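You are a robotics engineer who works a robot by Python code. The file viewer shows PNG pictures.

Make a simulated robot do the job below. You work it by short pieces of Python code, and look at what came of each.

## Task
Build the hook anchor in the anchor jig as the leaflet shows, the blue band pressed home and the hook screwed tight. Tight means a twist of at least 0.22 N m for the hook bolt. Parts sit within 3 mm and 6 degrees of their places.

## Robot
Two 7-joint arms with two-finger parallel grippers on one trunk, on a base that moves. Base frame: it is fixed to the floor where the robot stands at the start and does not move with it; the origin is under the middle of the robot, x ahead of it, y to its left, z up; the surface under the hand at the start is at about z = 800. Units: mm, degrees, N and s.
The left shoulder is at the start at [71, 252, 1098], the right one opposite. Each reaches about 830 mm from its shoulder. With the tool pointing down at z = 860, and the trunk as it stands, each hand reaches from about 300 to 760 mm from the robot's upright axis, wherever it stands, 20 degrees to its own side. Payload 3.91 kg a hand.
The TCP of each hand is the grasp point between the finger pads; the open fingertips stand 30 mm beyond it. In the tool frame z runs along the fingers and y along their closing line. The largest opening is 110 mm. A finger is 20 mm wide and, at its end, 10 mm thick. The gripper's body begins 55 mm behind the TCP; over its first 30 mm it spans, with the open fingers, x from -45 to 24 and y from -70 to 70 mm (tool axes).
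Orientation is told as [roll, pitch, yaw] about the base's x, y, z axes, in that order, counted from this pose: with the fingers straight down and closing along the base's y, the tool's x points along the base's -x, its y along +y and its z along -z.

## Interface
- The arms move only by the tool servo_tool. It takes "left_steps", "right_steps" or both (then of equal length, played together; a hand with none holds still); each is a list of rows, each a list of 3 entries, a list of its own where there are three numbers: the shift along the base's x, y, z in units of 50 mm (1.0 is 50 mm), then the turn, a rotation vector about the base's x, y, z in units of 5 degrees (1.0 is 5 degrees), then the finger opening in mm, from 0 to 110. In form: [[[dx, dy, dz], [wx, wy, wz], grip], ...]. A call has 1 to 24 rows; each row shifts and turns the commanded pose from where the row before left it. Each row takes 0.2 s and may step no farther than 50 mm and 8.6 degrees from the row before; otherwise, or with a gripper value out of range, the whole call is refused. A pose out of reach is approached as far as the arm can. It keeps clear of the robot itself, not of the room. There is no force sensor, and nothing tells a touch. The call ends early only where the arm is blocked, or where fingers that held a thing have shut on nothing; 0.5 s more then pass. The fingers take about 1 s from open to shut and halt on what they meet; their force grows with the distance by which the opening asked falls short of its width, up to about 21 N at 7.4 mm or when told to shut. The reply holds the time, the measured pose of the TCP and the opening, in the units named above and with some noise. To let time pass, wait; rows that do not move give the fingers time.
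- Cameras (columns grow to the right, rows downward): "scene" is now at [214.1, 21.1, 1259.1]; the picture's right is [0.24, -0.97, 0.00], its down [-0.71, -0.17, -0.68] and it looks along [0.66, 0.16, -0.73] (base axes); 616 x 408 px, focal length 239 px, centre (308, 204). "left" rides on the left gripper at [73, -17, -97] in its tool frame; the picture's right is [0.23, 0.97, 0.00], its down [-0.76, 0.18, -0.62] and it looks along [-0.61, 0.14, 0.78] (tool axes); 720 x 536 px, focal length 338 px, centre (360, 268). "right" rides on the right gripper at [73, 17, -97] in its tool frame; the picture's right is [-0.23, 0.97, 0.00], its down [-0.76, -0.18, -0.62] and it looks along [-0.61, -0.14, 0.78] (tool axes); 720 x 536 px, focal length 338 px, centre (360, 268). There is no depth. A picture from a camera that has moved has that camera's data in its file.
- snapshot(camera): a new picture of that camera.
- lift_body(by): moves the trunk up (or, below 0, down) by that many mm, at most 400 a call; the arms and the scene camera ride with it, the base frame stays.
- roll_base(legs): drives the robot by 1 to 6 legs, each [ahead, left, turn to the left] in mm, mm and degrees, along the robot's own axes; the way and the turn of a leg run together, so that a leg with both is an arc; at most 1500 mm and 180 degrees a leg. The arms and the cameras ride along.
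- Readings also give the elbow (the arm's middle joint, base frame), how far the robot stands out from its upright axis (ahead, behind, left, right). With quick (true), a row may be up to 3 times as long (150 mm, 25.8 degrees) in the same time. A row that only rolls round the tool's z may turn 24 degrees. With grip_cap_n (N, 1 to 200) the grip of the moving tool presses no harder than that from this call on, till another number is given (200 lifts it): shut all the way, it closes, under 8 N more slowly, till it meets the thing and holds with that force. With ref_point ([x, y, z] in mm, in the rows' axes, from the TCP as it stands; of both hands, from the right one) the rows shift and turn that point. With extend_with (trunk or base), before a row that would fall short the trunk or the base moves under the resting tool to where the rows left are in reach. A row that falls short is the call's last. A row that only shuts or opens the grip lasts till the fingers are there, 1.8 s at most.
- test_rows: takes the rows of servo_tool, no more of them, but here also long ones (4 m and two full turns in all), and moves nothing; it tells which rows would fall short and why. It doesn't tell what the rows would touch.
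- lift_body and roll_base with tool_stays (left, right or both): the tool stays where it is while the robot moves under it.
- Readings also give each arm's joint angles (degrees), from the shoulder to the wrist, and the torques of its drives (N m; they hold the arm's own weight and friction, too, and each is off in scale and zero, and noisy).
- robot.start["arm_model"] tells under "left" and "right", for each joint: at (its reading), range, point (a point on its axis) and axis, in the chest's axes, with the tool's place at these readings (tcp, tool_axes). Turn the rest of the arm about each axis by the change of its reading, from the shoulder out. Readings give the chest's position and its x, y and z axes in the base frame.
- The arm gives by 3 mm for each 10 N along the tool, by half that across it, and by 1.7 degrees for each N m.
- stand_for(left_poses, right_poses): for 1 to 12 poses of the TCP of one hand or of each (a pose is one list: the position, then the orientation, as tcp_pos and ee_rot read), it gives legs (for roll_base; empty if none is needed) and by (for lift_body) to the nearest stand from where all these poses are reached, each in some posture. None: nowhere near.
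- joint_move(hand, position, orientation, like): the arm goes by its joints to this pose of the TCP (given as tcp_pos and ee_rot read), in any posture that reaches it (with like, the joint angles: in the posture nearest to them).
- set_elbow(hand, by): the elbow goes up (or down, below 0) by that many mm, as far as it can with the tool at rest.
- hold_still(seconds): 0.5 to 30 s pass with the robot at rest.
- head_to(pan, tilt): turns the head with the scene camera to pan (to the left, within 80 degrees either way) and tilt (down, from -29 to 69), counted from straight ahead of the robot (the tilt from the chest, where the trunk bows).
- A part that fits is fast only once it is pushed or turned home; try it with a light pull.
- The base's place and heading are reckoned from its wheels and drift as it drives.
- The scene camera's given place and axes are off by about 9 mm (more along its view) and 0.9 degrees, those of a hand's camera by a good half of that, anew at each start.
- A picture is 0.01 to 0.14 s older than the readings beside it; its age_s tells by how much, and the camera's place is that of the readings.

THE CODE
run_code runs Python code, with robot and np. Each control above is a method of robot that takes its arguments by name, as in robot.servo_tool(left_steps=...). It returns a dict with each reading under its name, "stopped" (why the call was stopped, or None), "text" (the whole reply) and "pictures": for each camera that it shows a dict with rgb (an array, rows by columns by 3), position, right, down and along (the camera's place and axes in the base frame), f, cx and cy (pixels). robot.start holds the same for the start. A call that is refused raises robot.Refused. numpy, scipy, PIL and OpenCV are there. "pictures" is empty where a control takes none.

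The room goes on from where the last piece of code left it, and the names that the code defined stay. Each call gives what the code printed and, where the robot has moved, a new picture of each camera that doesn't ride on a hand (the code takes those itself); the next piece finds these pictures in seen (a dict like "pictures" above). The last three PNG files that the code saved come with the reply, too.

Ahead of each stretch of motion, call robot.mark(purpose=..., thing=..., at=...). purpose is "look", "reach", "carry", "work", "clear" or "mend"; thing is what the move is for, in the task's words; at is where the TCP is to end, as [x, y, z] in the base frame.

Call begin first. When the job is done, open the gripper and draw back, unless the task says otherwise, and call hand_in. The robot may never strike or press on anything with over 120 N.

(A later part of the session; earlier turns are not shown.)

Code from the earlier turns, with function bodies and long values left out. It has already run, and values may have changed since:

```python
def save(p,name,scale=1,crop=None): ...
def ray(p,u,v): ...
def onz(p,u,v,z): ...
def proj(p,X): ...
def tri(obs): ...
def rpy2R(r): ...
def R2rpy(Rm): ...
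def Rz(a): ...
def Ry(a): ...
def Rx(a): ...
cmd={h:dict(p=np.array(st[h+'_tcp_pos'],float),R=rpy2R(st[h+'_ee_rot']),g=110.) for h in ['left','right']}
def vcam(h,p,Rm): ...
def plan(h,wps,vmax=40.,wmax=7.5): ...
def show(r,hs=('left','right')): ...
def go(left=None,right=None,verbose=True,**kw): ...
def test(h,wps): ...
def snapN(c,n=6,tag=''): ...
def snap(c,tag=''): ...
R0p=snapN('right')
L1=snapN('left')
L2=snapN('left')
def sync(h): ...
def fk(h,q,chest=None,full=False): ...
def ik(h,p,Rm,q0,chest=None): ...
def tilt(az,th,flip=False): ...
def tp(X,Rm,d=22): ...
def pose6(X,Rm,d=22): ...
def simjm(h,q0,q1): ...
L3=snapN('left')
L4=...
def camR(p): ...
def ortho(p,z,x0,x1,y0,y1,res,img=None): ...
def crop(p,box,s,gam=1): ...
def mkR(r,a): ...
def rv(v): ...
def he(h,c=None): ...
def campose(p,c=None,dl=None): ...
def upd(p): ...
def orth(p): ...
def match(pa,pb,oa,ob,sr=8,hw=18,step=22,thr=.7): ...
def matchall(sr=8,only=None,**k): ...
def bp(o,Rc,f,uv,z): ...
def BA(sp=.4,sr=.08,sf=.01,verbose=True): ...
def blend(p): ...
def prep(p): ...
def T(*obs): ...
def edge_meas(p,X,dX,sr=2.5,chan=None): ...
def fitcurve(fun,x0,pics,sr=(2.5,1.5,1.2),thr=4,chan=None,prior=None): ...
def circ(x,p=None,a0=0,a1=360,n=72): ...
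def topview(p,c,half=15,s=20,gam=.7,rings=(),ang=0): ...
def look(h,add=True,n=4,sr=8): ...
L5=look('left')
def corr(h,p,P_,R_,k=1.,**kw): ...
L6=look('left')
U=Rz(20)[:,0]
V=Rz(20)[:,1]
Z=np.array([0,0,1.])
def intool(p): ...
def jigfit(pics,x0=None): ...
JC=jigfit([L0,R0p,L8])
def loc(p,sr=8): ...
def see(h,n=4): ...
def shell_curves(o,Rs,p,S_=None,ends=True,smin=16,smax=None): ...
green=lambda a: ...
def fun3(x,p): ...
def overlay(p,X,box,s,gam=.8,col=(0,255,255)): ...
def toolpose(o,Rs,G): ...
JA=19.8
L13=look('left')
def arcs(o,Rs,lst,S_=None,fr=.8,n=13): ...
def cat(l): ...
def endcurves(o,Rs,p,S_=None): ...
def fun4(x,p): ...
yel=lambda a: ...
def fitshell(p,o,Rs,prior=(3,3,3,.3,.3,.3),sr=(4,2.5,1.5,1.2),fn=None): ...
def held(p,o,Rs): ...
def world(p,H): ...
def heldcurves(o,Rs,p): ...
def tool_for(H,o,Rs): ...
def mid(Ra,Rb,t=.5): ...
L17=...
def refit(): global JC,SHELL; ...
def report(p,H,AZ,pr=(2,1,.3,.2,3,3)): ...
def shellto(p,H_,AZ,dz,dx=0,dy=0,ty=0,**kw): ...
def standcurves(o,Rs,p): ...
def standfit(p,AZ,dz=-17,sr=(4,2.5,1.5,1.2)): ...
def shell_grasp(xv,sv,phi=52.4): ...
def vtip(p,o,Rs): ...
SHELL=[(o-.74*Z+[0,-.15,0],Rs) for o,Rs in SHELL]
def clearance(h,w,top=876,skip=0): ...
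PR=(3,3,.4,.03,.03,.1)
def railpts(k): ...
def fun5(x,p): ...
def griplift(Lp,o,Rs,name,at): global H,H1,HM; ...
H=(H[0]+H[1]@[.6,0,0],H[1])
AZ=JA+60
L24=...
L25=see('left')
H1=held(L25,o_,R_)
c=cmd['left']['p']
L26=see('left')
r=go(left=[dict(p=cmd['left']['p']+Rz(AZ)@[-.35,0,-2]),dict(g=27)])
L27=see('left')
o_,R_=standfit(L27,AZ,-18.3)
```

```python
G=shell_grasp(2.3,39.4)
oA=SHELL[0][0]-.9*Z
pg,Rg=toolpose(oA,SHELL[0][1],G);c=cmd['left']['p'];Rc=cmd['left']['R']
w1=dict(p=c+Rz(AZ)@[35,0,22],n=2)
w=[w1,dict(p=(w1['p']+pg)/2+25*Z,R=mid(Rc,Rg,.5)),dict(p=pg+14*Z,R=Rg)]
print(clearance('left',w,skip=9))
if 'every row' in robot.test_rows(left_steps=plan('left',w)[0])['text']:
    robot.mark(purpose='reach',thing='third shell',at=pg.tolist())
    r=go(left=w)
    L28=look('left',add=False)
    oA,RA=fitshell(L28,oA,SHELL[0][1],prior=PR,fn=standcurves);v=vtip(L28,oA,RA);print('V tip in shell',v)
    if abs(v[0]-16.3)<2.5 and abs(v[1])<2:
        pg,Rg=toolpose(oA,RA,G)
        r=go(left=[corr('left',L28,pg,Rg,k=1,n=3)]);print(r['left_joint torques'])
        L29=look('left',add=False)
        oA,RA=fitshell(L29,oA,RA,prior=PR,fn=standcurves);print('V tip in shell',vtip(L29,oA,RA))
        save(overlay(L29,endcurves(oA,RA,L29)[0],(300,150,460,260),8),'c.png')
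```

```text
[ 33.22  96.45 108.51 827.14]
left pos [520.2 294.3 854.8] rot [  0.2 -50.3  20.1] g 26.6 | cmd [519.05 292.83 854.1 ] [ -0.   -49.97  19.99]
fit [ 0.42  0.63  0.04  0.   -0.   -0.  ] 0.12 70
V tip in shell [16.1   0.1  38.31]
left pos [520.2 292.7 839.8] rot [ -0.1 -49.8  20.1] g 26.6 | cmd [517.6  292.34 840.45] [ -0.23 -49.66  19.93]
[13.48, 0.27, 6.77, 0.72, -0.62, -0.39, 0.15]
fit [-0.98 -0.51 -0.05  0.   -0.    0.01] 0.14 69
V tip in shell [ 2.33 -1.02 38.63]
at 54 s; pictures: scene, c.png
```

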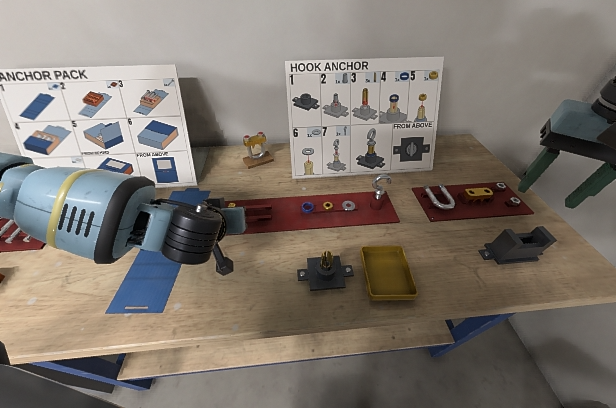

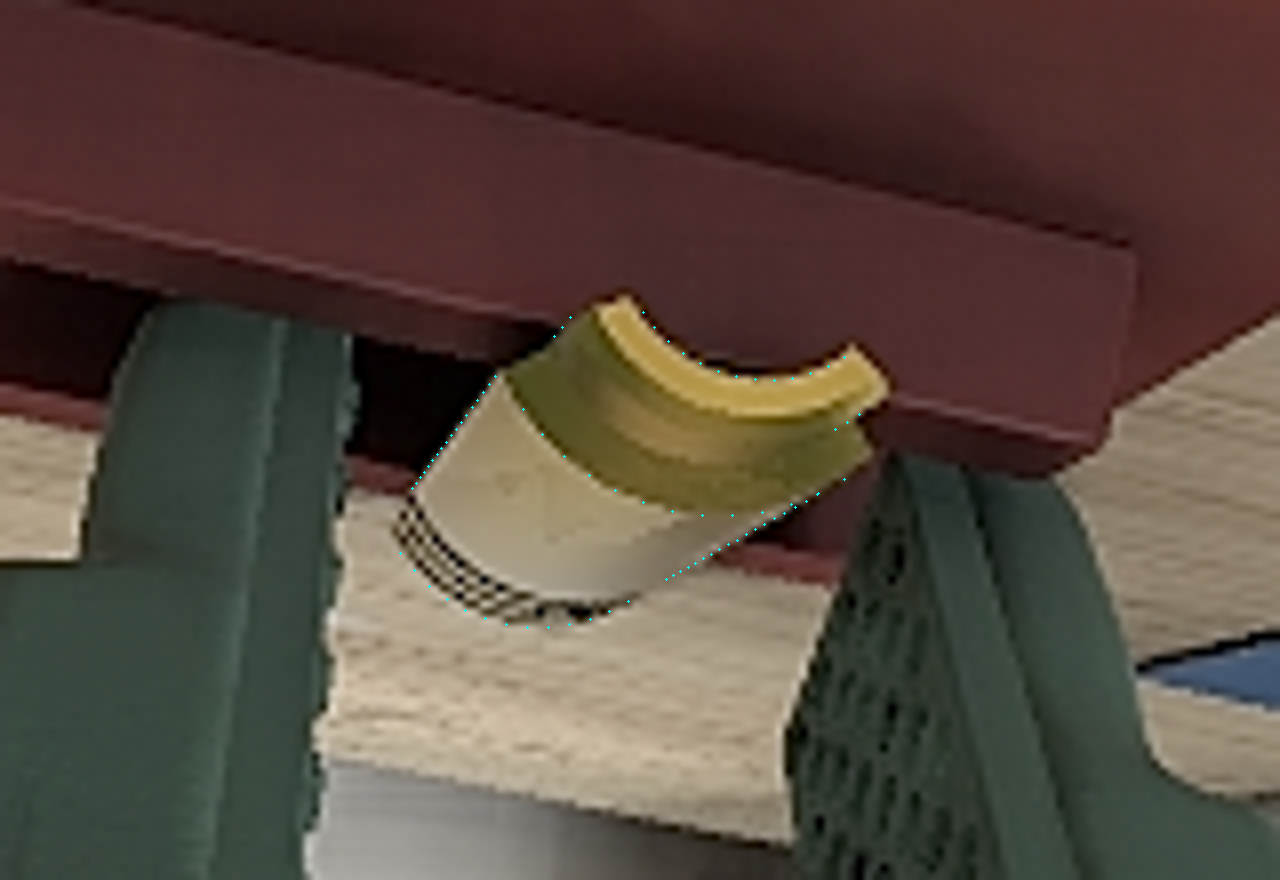

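```python
H=held(L29,oA,RA);H=(H[0]+H[1]@[0,-1.0,0],H[1])
r=go(left=[dict(p=cmd['left']['p']+RA@[0,.9,0],g=22),dict(g=0)],grip_cap_n=15)
robot.mark(purpose='carry',thing='third shell',at=[426,36,878])
r=go(left=[dict(p=cmd['left']['p']+20*Z,n=2)])
L30=look('left',add=False)
HM=proj(L30,endcurves(*world(L30,H),L30)[0])[:,0]>359.5;HM[-13:]=False
o_,R_=fitshell(L30,*world(L30,H),prior=(2,1,.3,.2,3,3),fn=heldcurves,sr=(2,1.2))
save(overlay(L30,endcurves(*world(L30,H),L30)[0],(320,160,440,260),6),'c.png')
AZ=JA+180
pp,Rp=tool_for(H,JC+Rz(AZ)@[4,0,14],Rz(AZ)@Ry(4))
c=cmd['left']['p'];Rc=cmd['left']['R']
pa=pp+Rz(AZ)@[35,0,10]
w=[dict(p=c*.55+pa*.45+30*Z,R=mid(Rc@Rz(90),Rp@Rz(-90))),dict(p=pa,R=Rp),dict(p=pp,n=2)]
print(clearance('left',w),r['left_joint angles'])
_,ps=plan('left',w);print(min(np.linalg.norm((p+Rm@H[0]-JC)[:2]) for p,Rm,g in ps[:-2]),len(ps))
test('left',w)
```

```text
left pos [519.3 293.  840.3] rot [ -0.1 -49.8  20.1] g 16.6 | cmd [517.29 293.19 840.45] [ -0.23 -49.66  19.93]
left pos [517.9 294.4 861.6] rot [ -0.1 -49.8  20.1] g 16.6 | cmd [517.29 293.19 860.45] [ -0.23 -49.66  19.93]
fit [ 0.55 -0.15 -0.01  0.02 -1.14  4.63] 0.18 49
[  7.94 125.44  64.11 834.99] [128.2, 54.4, -123.3, 128.9, 25.7, -79.2, 111.9]
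24.297575709028628 28
every row is in reach
at 55 s; pictures: scene, c.png
```

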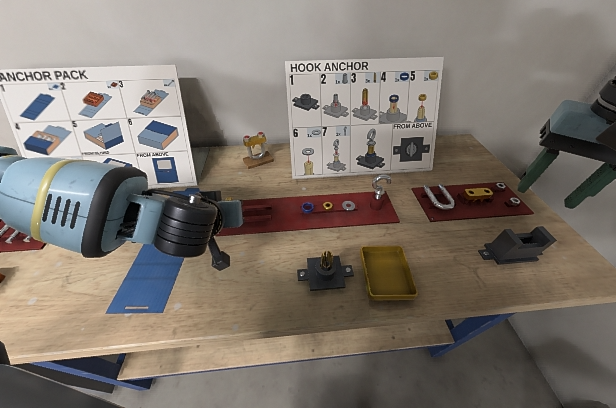

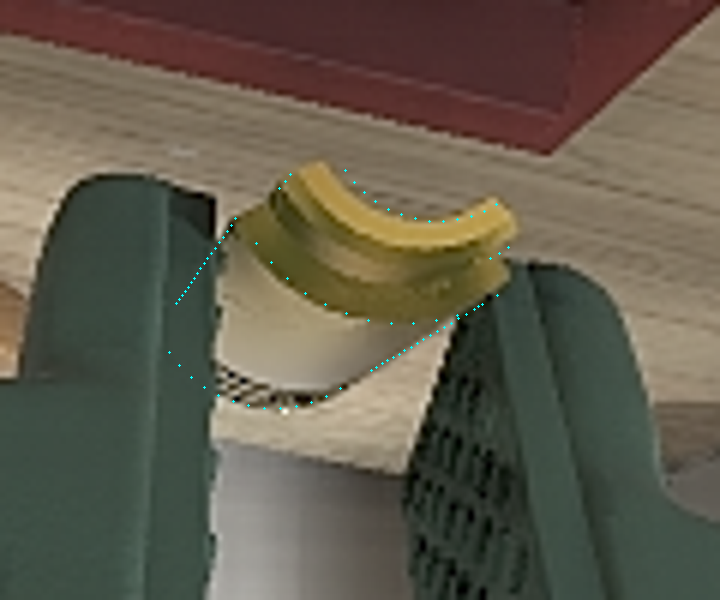

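```python
H=(H[0]+H[1]@[0,-.3,0],H[1])
pb=pp+Rz(AZ)@[42,0,14]+40*V
w=[dict(p=c*.5+pb*.5+30*Z,R=mid(Rc@Rz(90),Rp@Rz(-90)),w=8.4),dict(p=pb,R=Rp,w=8.4),dict(p=pp+Rz(AZ)@[22,0,6],v=48),dict(p=pp)]
_,ps=plan('left',w);print([round(np.linalg.norm((p+Rm@H[0]-JC)[:2])) for p,Rm,g in ps[-6:]],len(ps))
rr=robot.test_rows(left_steps=plan('left',w)[0]);print(rr['text'])
if 'every row' in rr['text']:
    r=go(left=w);print(r['left_joint angles'])
    L31=see('left');o_,R_=report(L31,H,AZ);H1=held(L31,o_,R_)
```

```text
[60, 58, 58, 61, 26, 4] 24
every row is in reach
left pos [421.5  34.5 898.6] rot [   0.3   41.8 -159.9] g 16.6 | cmd [420.66  33.88 899.66] [  -0.07   41.76 -160.1 ]
[149.0, -2.2, -122.6, 124.2, 70.7, -80.5, -32.5]
loc n 838 dl [-1.13 -1.51 -0.25  0.05  0.05 -0.02] tool [420.95  33.65 898.69] [   0.26   41.74 -159.91] minus cmd [ 0.29 -0.22 -0.97]
fit [ 0.49 -0.16 -0.02  0.02 -0.91  2.28] 0.2 51
foot [ 4.93 -0.16 12.81] tilt [0.34 3.07 2.25]
at 61 s; pictures: scene, c.png
```

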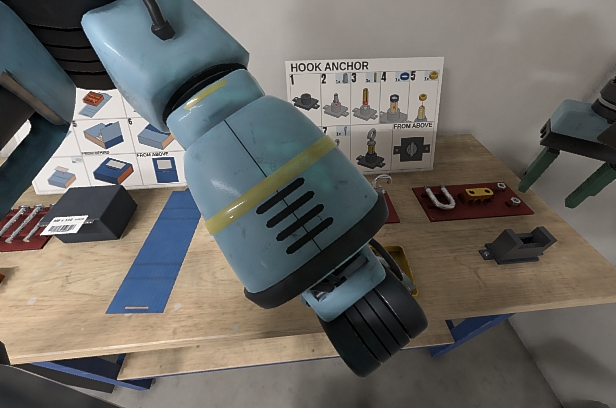

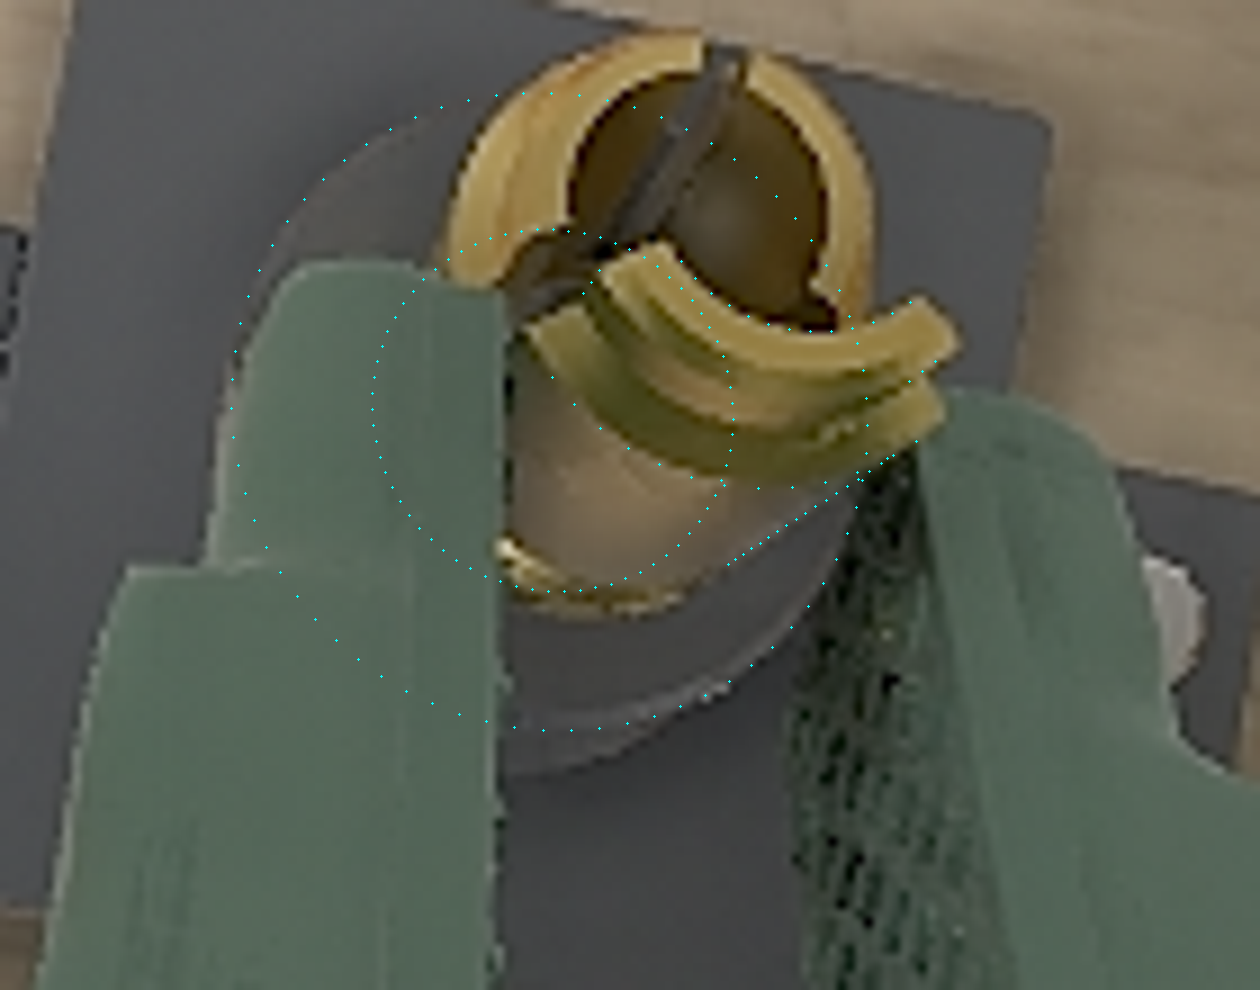

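```python
HM=proj(L31,endcurves(*world(L31,H),L31)[0])[:,0]>359.5
_yel=yel;yel=None
o_,R_=report(L31,H,AZ,pr=(2,1,.5,.1,.15,.2));H1=held(L31,o_,R_)
r=go(left=[shellto(L31,H1,AZ,8,dx=.8,ty=4,n=2),shellto(L31,H1,AZ,2.5,dx=.3,ty=4)])
L32=see('left');o_,R_=report(L32,H,AZ,pr=(2,1,.5,.1,.15,.2));H1=held(L32,o_,R_);print(r['left_joint torques'])
print('jig in this picture',Rz(AZ).T@(fitcurve(circ,np.r_[JC,20],[L32],thr=2,sr=(1.5,1),prior=[5,5,.01,.01])[0][:3]-JC))
```

```text
fit [ 0.27 -0.21 -0.04  0.04 -0.31  0.01] 0.32 60
foot [ 4.3   0.07 12.91] tilt [ 0.28  3.67 -0.01]
left pos [426.2  35.8 887.3] rot [  -0.4   41.8 -160.2] g 16.6 | cmd [424.2   34.92 889.06] [  -0.44   42.09 -160.33]
loc n 776 dl [-1.4  -1.57  0.1  -0.02 -0.   -0.01] tool [424.98  34.87 888.23] [  -0.4    41.84 -160.25] minus cmd [ 0.78 -0.05 -0.83]
fit [ 0.21 -0.15 -0.03  0.18 -0.12  0.01] 0.33 63
foot [-0.18 -0.08  2.56] tilt [-0.07  3.96  0.06]
[14.3, 3.21, 5.41, -2.03, -0.26, -0.6, 0.14]
jig in this picture [-0.02  0.08  0.  ]
at 62 s; pictures: scene, c.png
```

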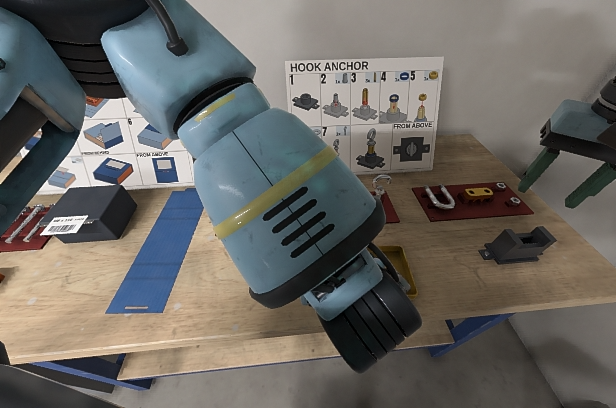

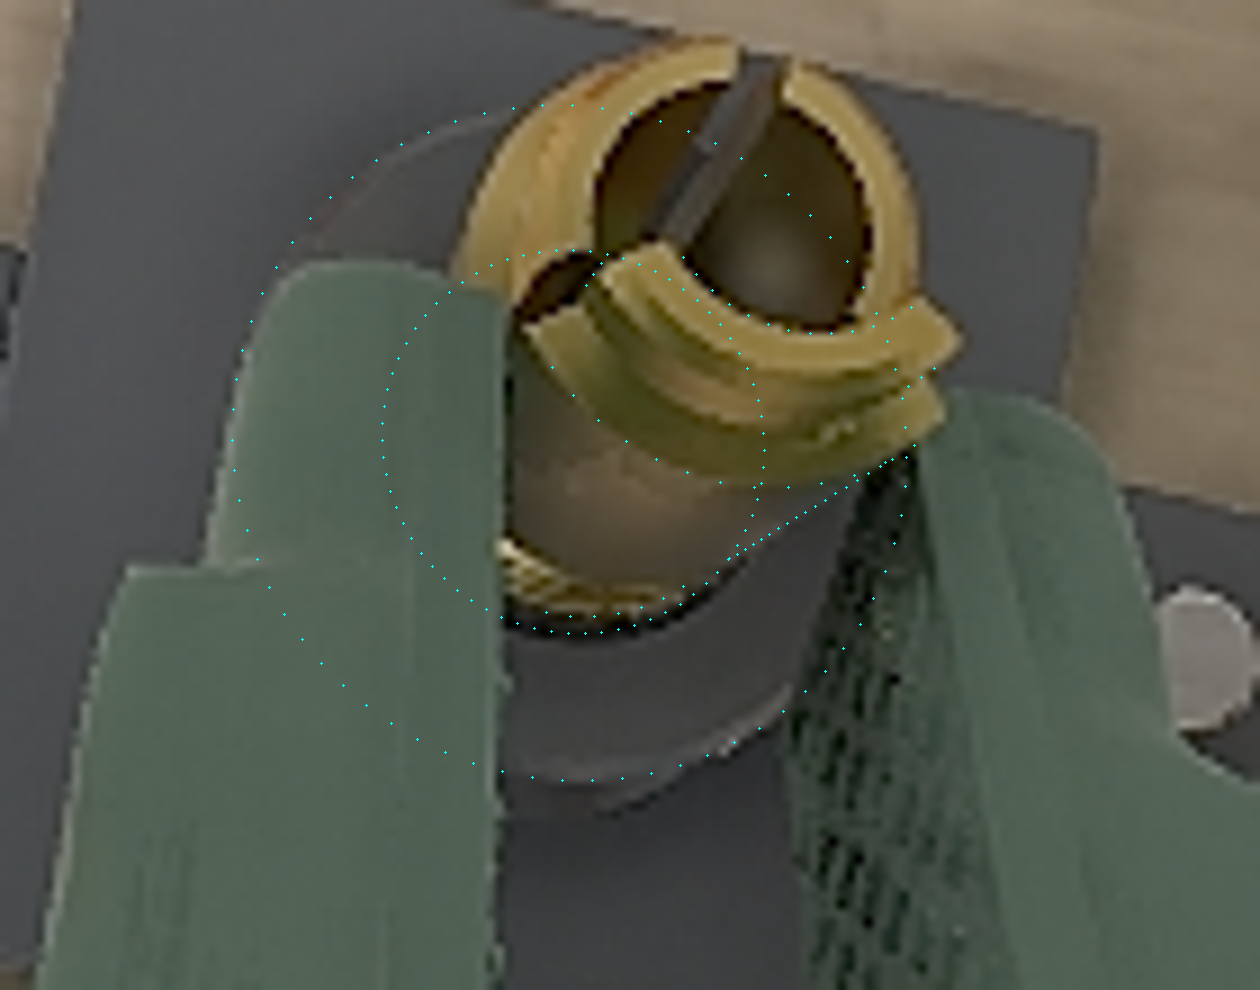

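```python
c=cmd['left']['p']
r=go(left=[dict(p=c+Rz(AZ)@[.3,.1,-3]),dict(p=c+Rz(AZ)@[-.1,.1,-13],n=4)])
L33=see('left');o_,R_=report(L33,H,AZ,pr=(2,1,.5,.1,.5,.2));print(r['left_joint torques'])
```

```text
left pos [425.8  35.5 875.3] rot [  -0.7   41.8 -160.3] g 16.5 | cmd [424.32  34.86 876.06] [  -0.44   42.09 -160.33]
loc n 668 dl [-0.43 -1.8  -0.33 -0.04  0.1  -0.05] tool [425.59  34.43 875.58] [  -0.65   41.74 -160.36] minus cmd [ 1.26 -0.43 -0.49]
fit [ 0.17 -0.1  -0.    0.01 -0.55  0.01] 0.24 60
foot [ -0.25   0.26 -10.2 ] tilt [-0.43  3.43  0.12]
[14.65, 3.69, 5.57, -2.01, -0.54, -0.52, 0.2]
at 63 s; pictures: scene, c.png
```

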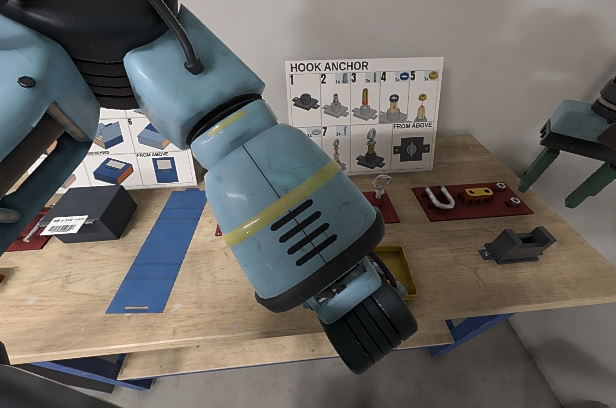

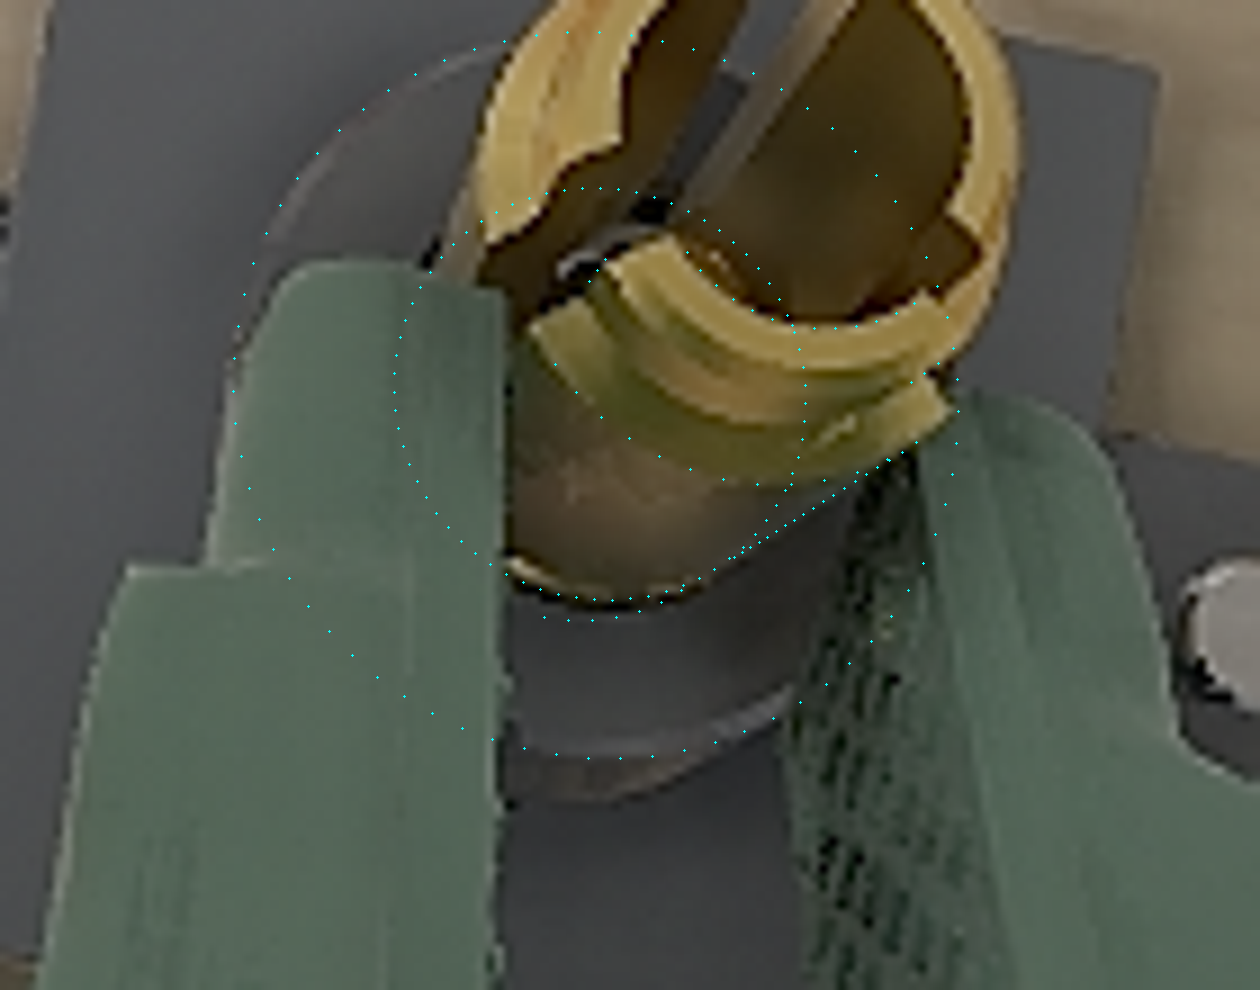

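```python
yel=_yel
r=go(left=[dict(g=28)])
L34=see('left')
o_,R_=standfit(L34,AZ,-18.3)
save(overlay(L34,np.vstack([standcurves(o_,R_,L34)[0],circ(np.r_[JC,20])[0],circ(np.r_[JC+43.4*Z,6.37])[0]]),(300,140,440,250),9,.7),'c.png')
blue=lambda a:a[...,2]-.6*a[...,0]
LP=[L1,L2,L3,L4,L5,L6]
save(np.vstack([np.hstack([topview(p,[608,122.3,821.5],19,13,.8,rings=(11,14.5),ang=20) for p in ps]) for ps in ((L2,L5,L6),(L3,L4,L17))]),'d.png')
save(crop(L13,(0,50,200,150),7,.6),'e.png')
```

```text
left pos [425.8  35.5 875.3] rot [  -0.4   41.9 -160.3] g 27.6 | cmd [424.32  34.86 876.06] [  -0.44   42.09 -160.33]
loc n 661 dl [-0.57 -1.66 -0.54 -0.04  0.05  0.  ] tool [425.44  34.61 875.35] [  -0.42   41.86 -160.27] minus cmd [ 1.12 -0.25 -0.71]
fit [ 0.2   0.12 -0.97 -0.01  0.33  1.01] 0.08 72
foot [ -0.02  -0.01 -19.23] top [ 0.33  0.   42.52] tilt [-0.01  0.33  1.01]
at 64 s; pictures: scene, c.png, d.png, e.png
```

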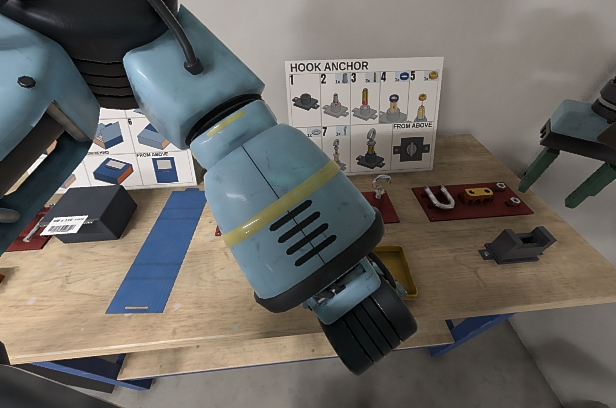

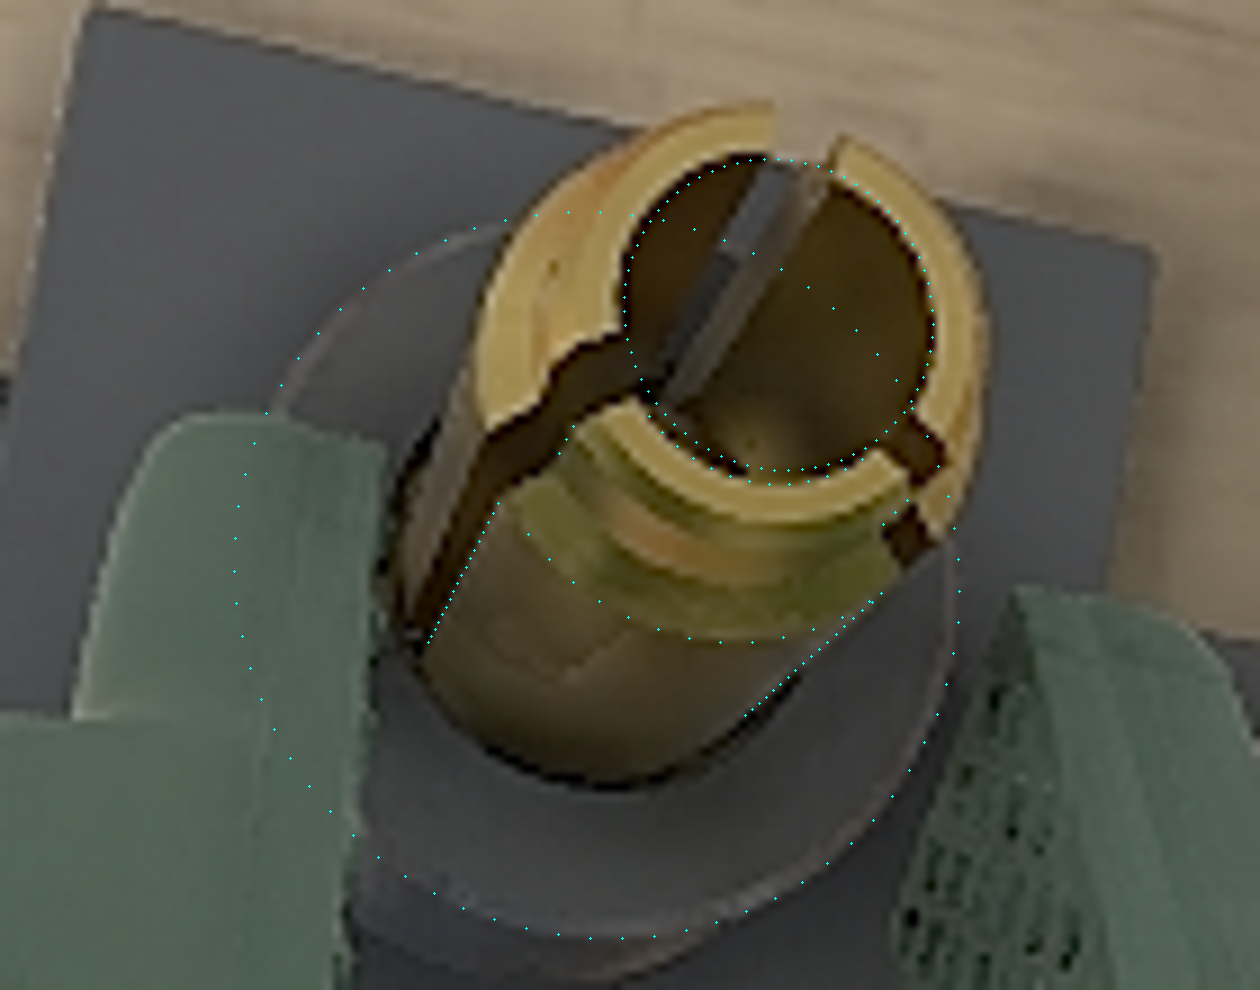

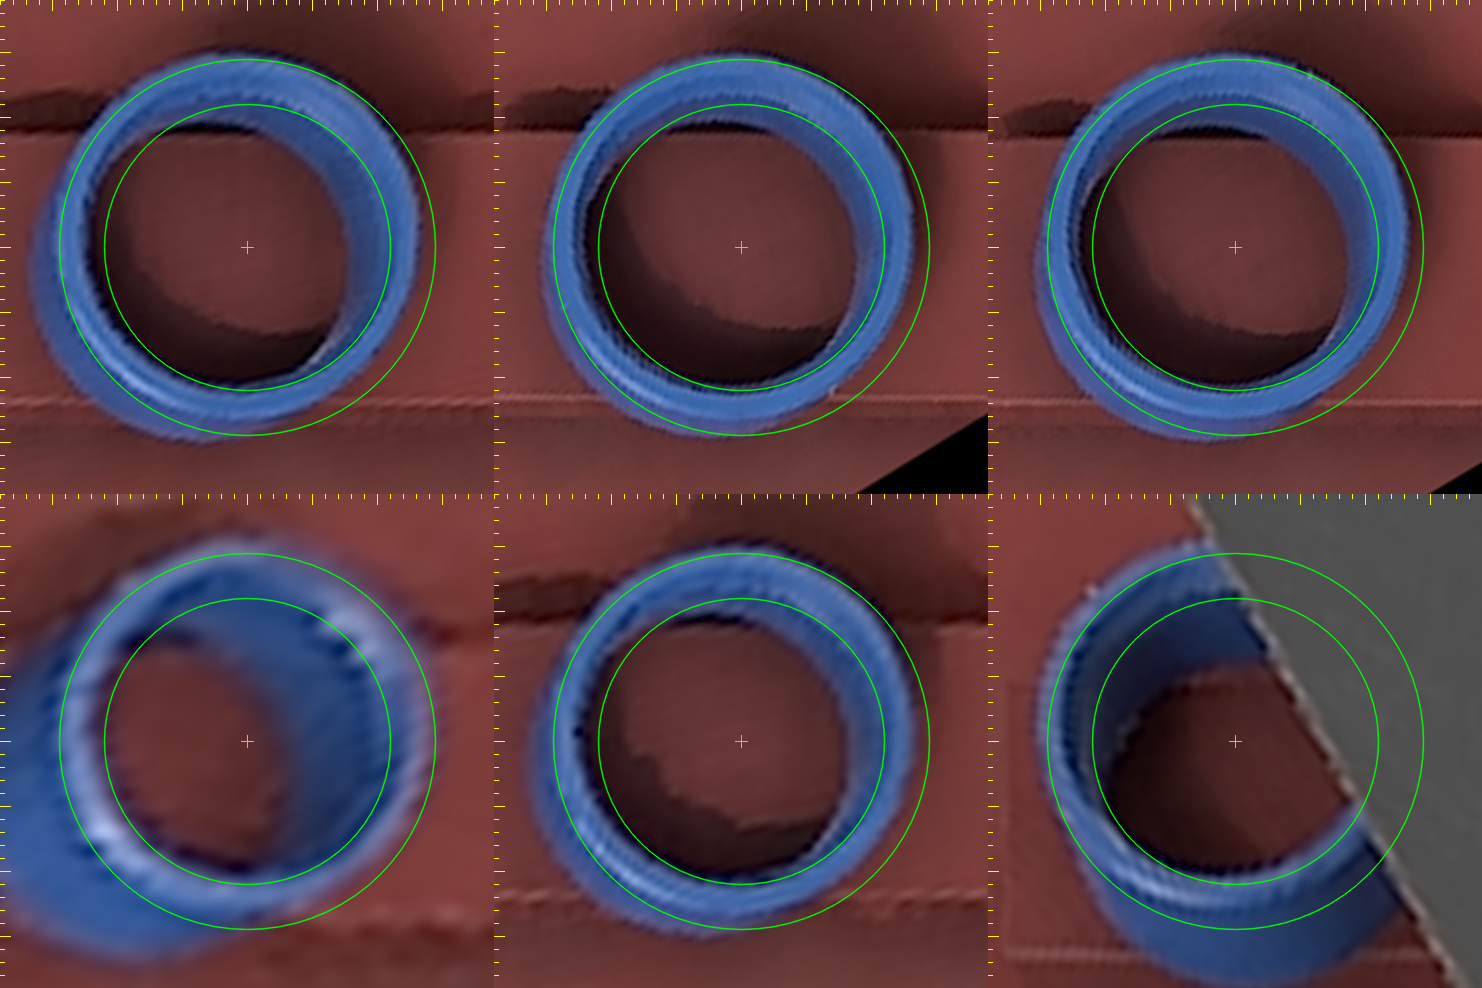

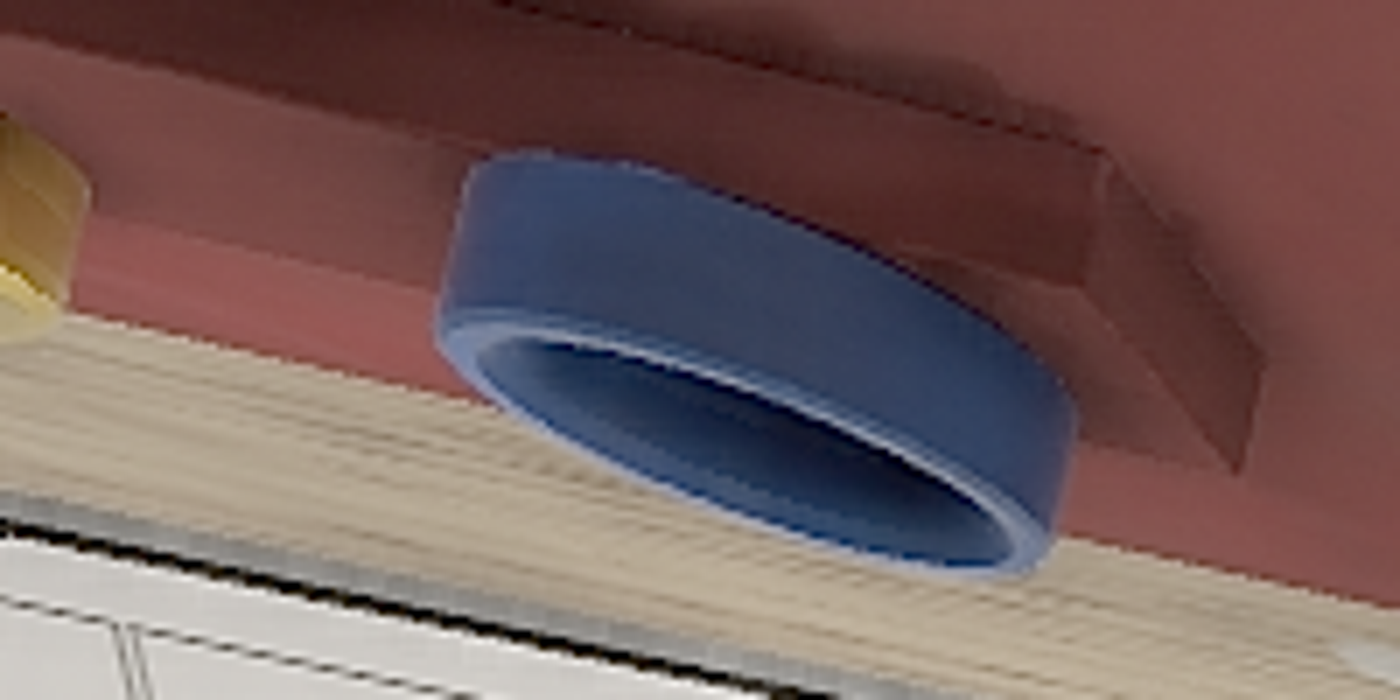

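```python
def ringsil(x,p,Rr=None,ch=.4,inner=None):
    """x: cx,cy,ztop,R,height ; far top arc + near bottom arc"""
    Rr=np.eye(3) if Rr is None else Rr
    d=Rr.T@(p['position']-x[:3]);a=np.degrees(np.arctan2(d[1],d[0]))
    X,D=cat([circ(np.r_[0,0,-ch/2,x[3]-ch/2],a0=a+100,a1=a+260,n=30),circ(np.r_[0,0,-x[4]+ch/2,x[3]-ch/2],a0=a-75,a1=a+75,n=30)])
    return x[:3]+X@Rr.T,D@Rr.T
L13['dl']=np.r_[.84,.65,.86,0,0,0];upd(L13)
xx=fitcurve(lambda x,p:cat([standcurves(SHELL[k][0]+x[:3],SHELL[k][1],p) for k in (0,1,2)]),[0,0,0.],[L13],sr=(4,2.5,1.5),chan=yel)[0];L13['dl'][:3]-=xx;upd(L13);print(L13['dl'])
BAND,e,n=fitcurve(ringsil,[608.3,123.5,821.5,14.1,8],LP+[L13],sr=(3,2,1.2),chan=blue);print('band',BAND,e)
FER,e,n=fitcurve(ringsil,[623.8,77.5,823.5,11.7,10],[L1,L2,L3,L4],sr=(3,2,1.2),chan=yel);print('ferrule',FER,e)
print('fer hole',fitcurve(circ,[*FER[:3],6.4],[L1,L2,L3,L4],chan=yel))
WASH,e,n=fitcurve(ringsil,[643.5,26.4,816.2,16.1,2.5],[L1,L3,L4,R0p],sr=(3,2,1.2),chan=green);print('washer',WASH,e)
c=cmd['left']['p'];Rc=cmd['left']['R'];Rb=rpy2R([0,0,-160])
pg=np.r_[BAND[:2],BAND[2]-BAND[4]+1.8+31]
w=[dict(p=c+Rz(AZ)@[14,0,40],n=2),dict(p=np.r_[JC[:2]+20*U[:2],935],R=mid(Rc,Rb,.35),g=42),dict(p=pg+22*Z,R=Rb)]
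print(clearance('left',w,skip=9))
rr=robot.test_rows(left_steps=plan('left',w+[dict(p=pg)])[0]);print(rr['text'])
if 'every row' in rr['text']:
    robot.mark(purpose='reach',thing='blue band',at=pg.tolist())
    r=go(left=w);print(r['left_joint angles'])
    L35=see('left')
    xb,e,n=fitcurve(ringsil,BAND,[L35],sr=(3,2,1.2),chan=blue,prior=[5,5,.01,.01,.01]);print(xb,e)
    save(L35,'l1.png',2,(0,0,720,380))
    save(overlay(L35,ringsil(xb,L35)[0],(300,140,440,250),8),'c.png')
```

```text
[0.38 0.37 0.61 0.   0.   0.  ]
band [608.03 123.44 823.22  13.98   9.11] 0.18
ferrule [625.01  76.69 822.62  11.45   9.14] 0.16
fer hole (array([625.22,  76.45, 822.29,   6.45]), 0.17, 292)
washer [643.33  26.67 816.34  16.2    0.77] 0.19
[ 21.45 143.51  73.37 939.77]
every row is in reach
left pos [609.  123.4 869.3] rot [   0.1   -0.5 -159.8] g 41.5 | cmd [608.03 123.44 868.91] [   0.    0. -160.]
[129.8, 17.9, -114.8, 71.2, 107.1, -73.0, -111.2]
loc n 144 dl [-0.79 -1.15 -0.56 -0.05  0.03  0.06] tool [608.73 123.1  868.68] [   0.11   -0.57 -159.74] minus cmd [ 0.71 -0.35 -0.23]
[608.64 123.64 823.22  13.99   9.11] 0.18
at 66 s; pictures: scene, l1.png, c.png
```

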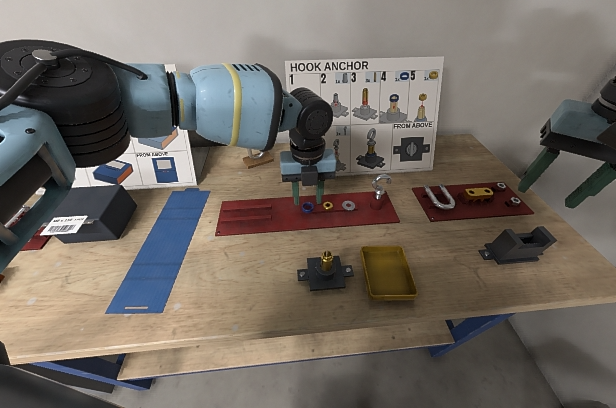

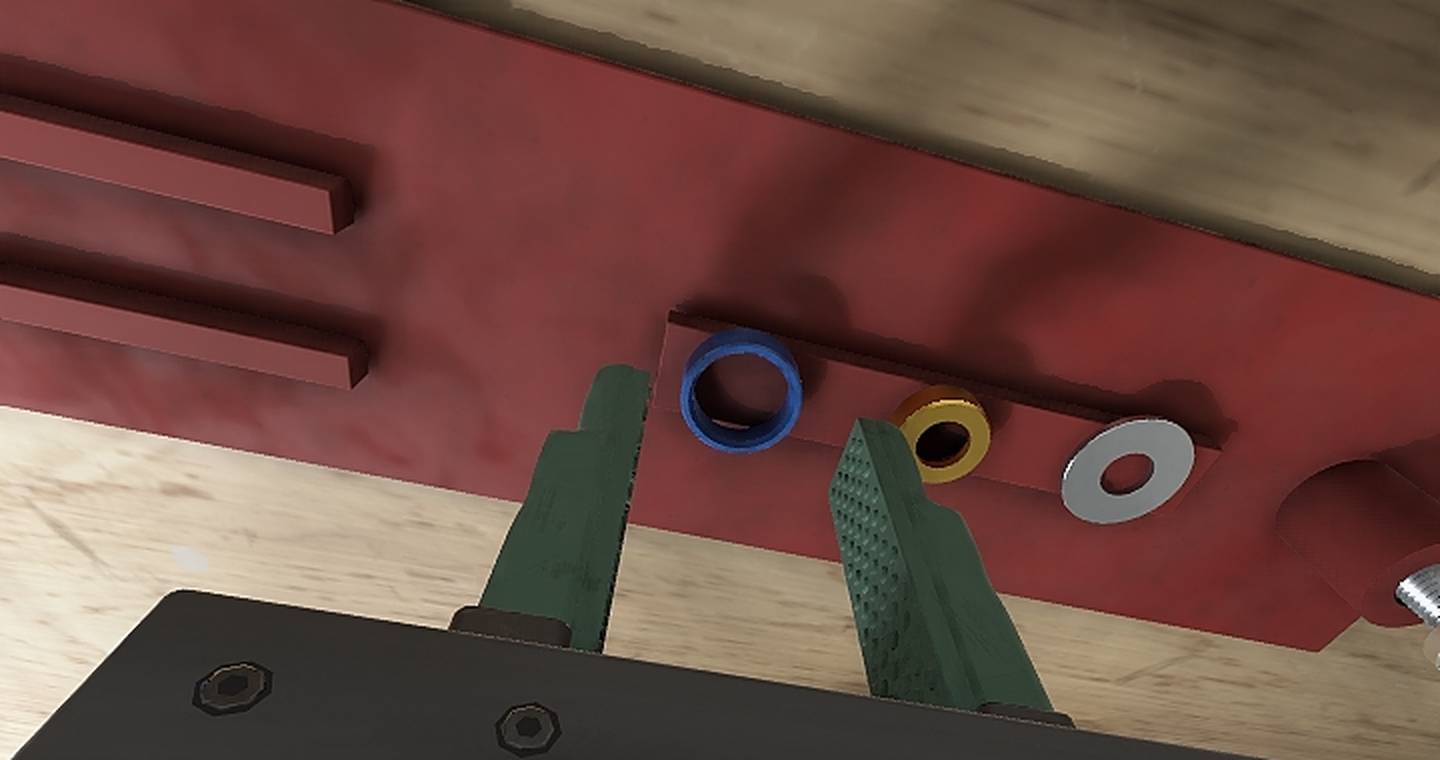

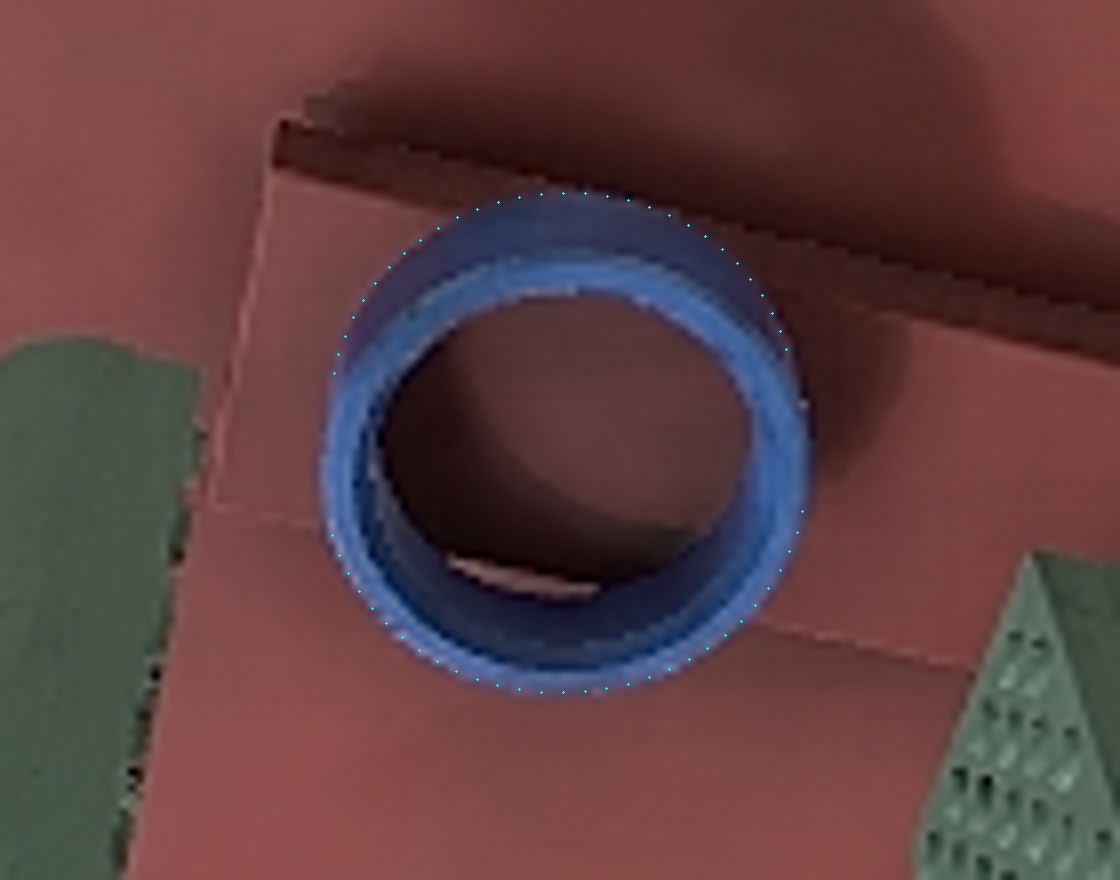

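```python
BAND,e,n=fitcurve(ringsil,BAND,LP+[L13,L35],sr=(2,1.2),chan=blue);print('band',BAND,e)
xb,e,n=fitcurve(ringsil,BAND,[L35],sr=(3,2,1.2),chan=blue,prior=[5,5,.01,.01,.01])
pg=np.r_[xb[:2],BAND[2]-BAND[4]+2.+31]
r=go(left=[corr('left',L35,pg,Rb,k=.8,n=2)])
L36=see('left')
xb,e,n=fitcurve(ringsil,BAND,[L36],sr=(3,2,1.2),chan=blue,prior=[5,5,.01,.01,.01]);print(xb,e)
HB=held(L36,xb[:3],np.eye(3));print('band top in tool',HB[0],r['left_joint torques'])
if abs(HB[0][1])<1.2 and abs(HB[0][0])<2:
    r=go(left=[dict(g=0)],grip_cap_n=200)
    L37=look('left',add=False)
    robot.mark(purpose='carry',thing='blue band',at=[JC[0],JC[1],864])
    c=cmd['left']['p']
    pp=np.r_[JC[:2],874+4+HB[0][2]+BAND[4]]-Rb@[HB[0][0],0,0]
    w=[dict(p=c+[-3,-2,25]),dict(p=pp+(c-pp)*[.25,.25,0]+10*Z,R=Rb),dict(p=pp,n=2)]
    if r['left_gripper_width']>24:
        r=go(left=w)
        L38=see('left')
        save(np.hstack([crop(p,(315,170,435,280),4,.7) for p in (L36,L37,L38)]),'c.png')
        save(overlay(L38,np.vstack([circ(np.r_[JC,20])[0],circ(np.r_[JC+43*Z,6.5])[0]]),(300,150,440,270),8,.7),'d.png')
```

```text
band [608.14 123.44 822.94  14.04   8.91] 0.18
left pos [608.7 123.6 846.5] rot [   0.1    0.5 -160.2] g 41.5 | cmd [607.99 123.86 847.21] [  -0.09    0.46 -160.21]
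no matches
[606.65 123.1  822.94  14.04   8.91] 0.32
band top in tool [-3.28  0.48 23.76] [21.06, 1.06, 6.97, -2.56, 0.13, -0.01, 0.14]
at 67 s; pictures: scene
```

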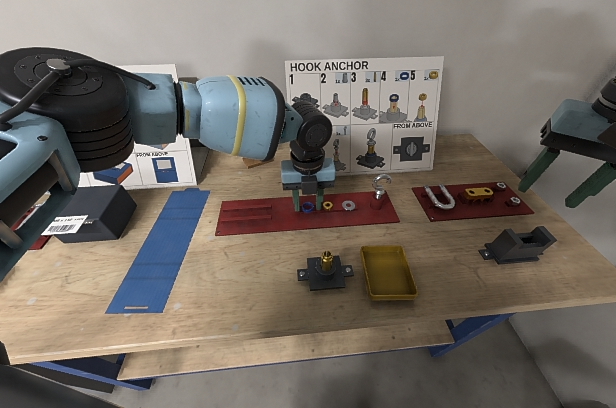

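```python
xb,e,n=fitcurve(ringsil,BAND,[L36],sr=(7,4,2,1.2),chan=blue,prior=[5,5,.01,.01,.01]);print(xb,e)
print(held(L36,xb[:3],np.eye(3))[0],L36['tp'])
xb2,e,n=fitcurve(ringsil,xb,[L36],sr=(2,1.2),chan=blue,prior=[5,5,5,.01,.01]);print(xb2,e,held(L36,xb2[:3],np.eye(3))[0])
save(overlay(L36,np.vstack([ringsil(xb,L36)[0],ringsil(WASH+np.r_[xb[:3]-BAND[:3],0,0],L36)[0]]),(280,140,700,330),4),'c.png')
```

```text
[609.77 125.24 822.94  14.04   8.91] 0.2
[ 0.38 -0.48 23.79] [609.38 124.62 846.73]
[610.02 125.4  823.5   14.04   8.91] 0.1 [ 0.68 -0.55 23.23]
at 67 s; pictures: c.png
```

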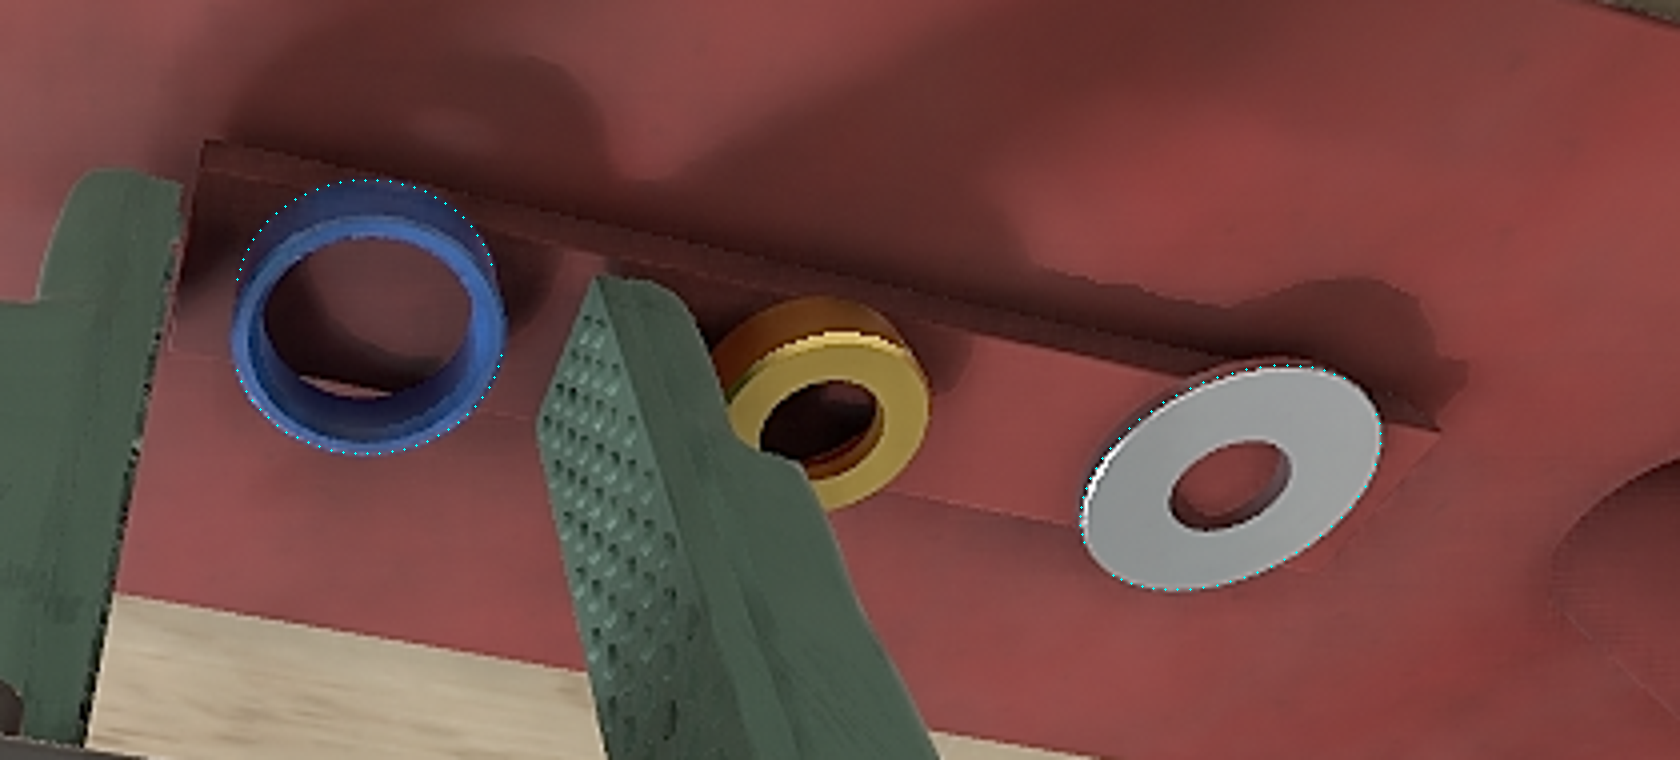

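```python
HB=(np.array([.5,0,23.9]),L36['tR'].T)
r=go(left=[dict(p=cmd['left']['p']+.4*Z,g=34),dict(g=0)],grip_cap_n=200)
L37=look('left',add=False)
robot.mark(purpose='carry',thing='blue band',at=[JC[0],JC[1],864])
c=cmd['left']['p']
pp,Rp=tool_for(HB,np.r_[JC[:2],874+4+BAND[4]],np.eye(3))
w=[dict(p=c+[-3,-2,25]),dict(p=pp+(c-pp)*[.25,.25,0]+10*Z,R=Rp),dict(p=pp,n=2)]
if r['left_gripper_width']>24:
    r=go(left=w)
    L38=see('left')
    save(np.hstack([crop(p,(315,170,435,280),4,.7) for p in (L36,L37,L38)]),'c.png')
    save(overlay(L38,np.vstack([circ(np.r_[JC,20])[0],circ(np.r_[JC+43*Z,6.5])[0]]),(300,150,440,270),8,.7),'d.png')
```

```text
left pos [610.6 122.6 846.7] rot [   0.1    0.5 -160.2] g 27.0 | cmd [607.99 123.86 847.61] [  -0.09    0.46 -160.21]
left pos [455.2  46.1 910.9] rot [   0.1    0.5 -160.2] g 27.0 | cmd [454.76  46.25 910.8 ] [   0.06    0.47 -160.3 ]
loc n 353 dl [-1.24 -2.35  0.73  0.03 -0.01 -0.11] tool [454.94  44.4  911.59] [   0.02    0.52 -160.38] minus cmd [ 0.19 -1.86  0.78]
at 70 s; pictures: scene, c.png, d.png
```

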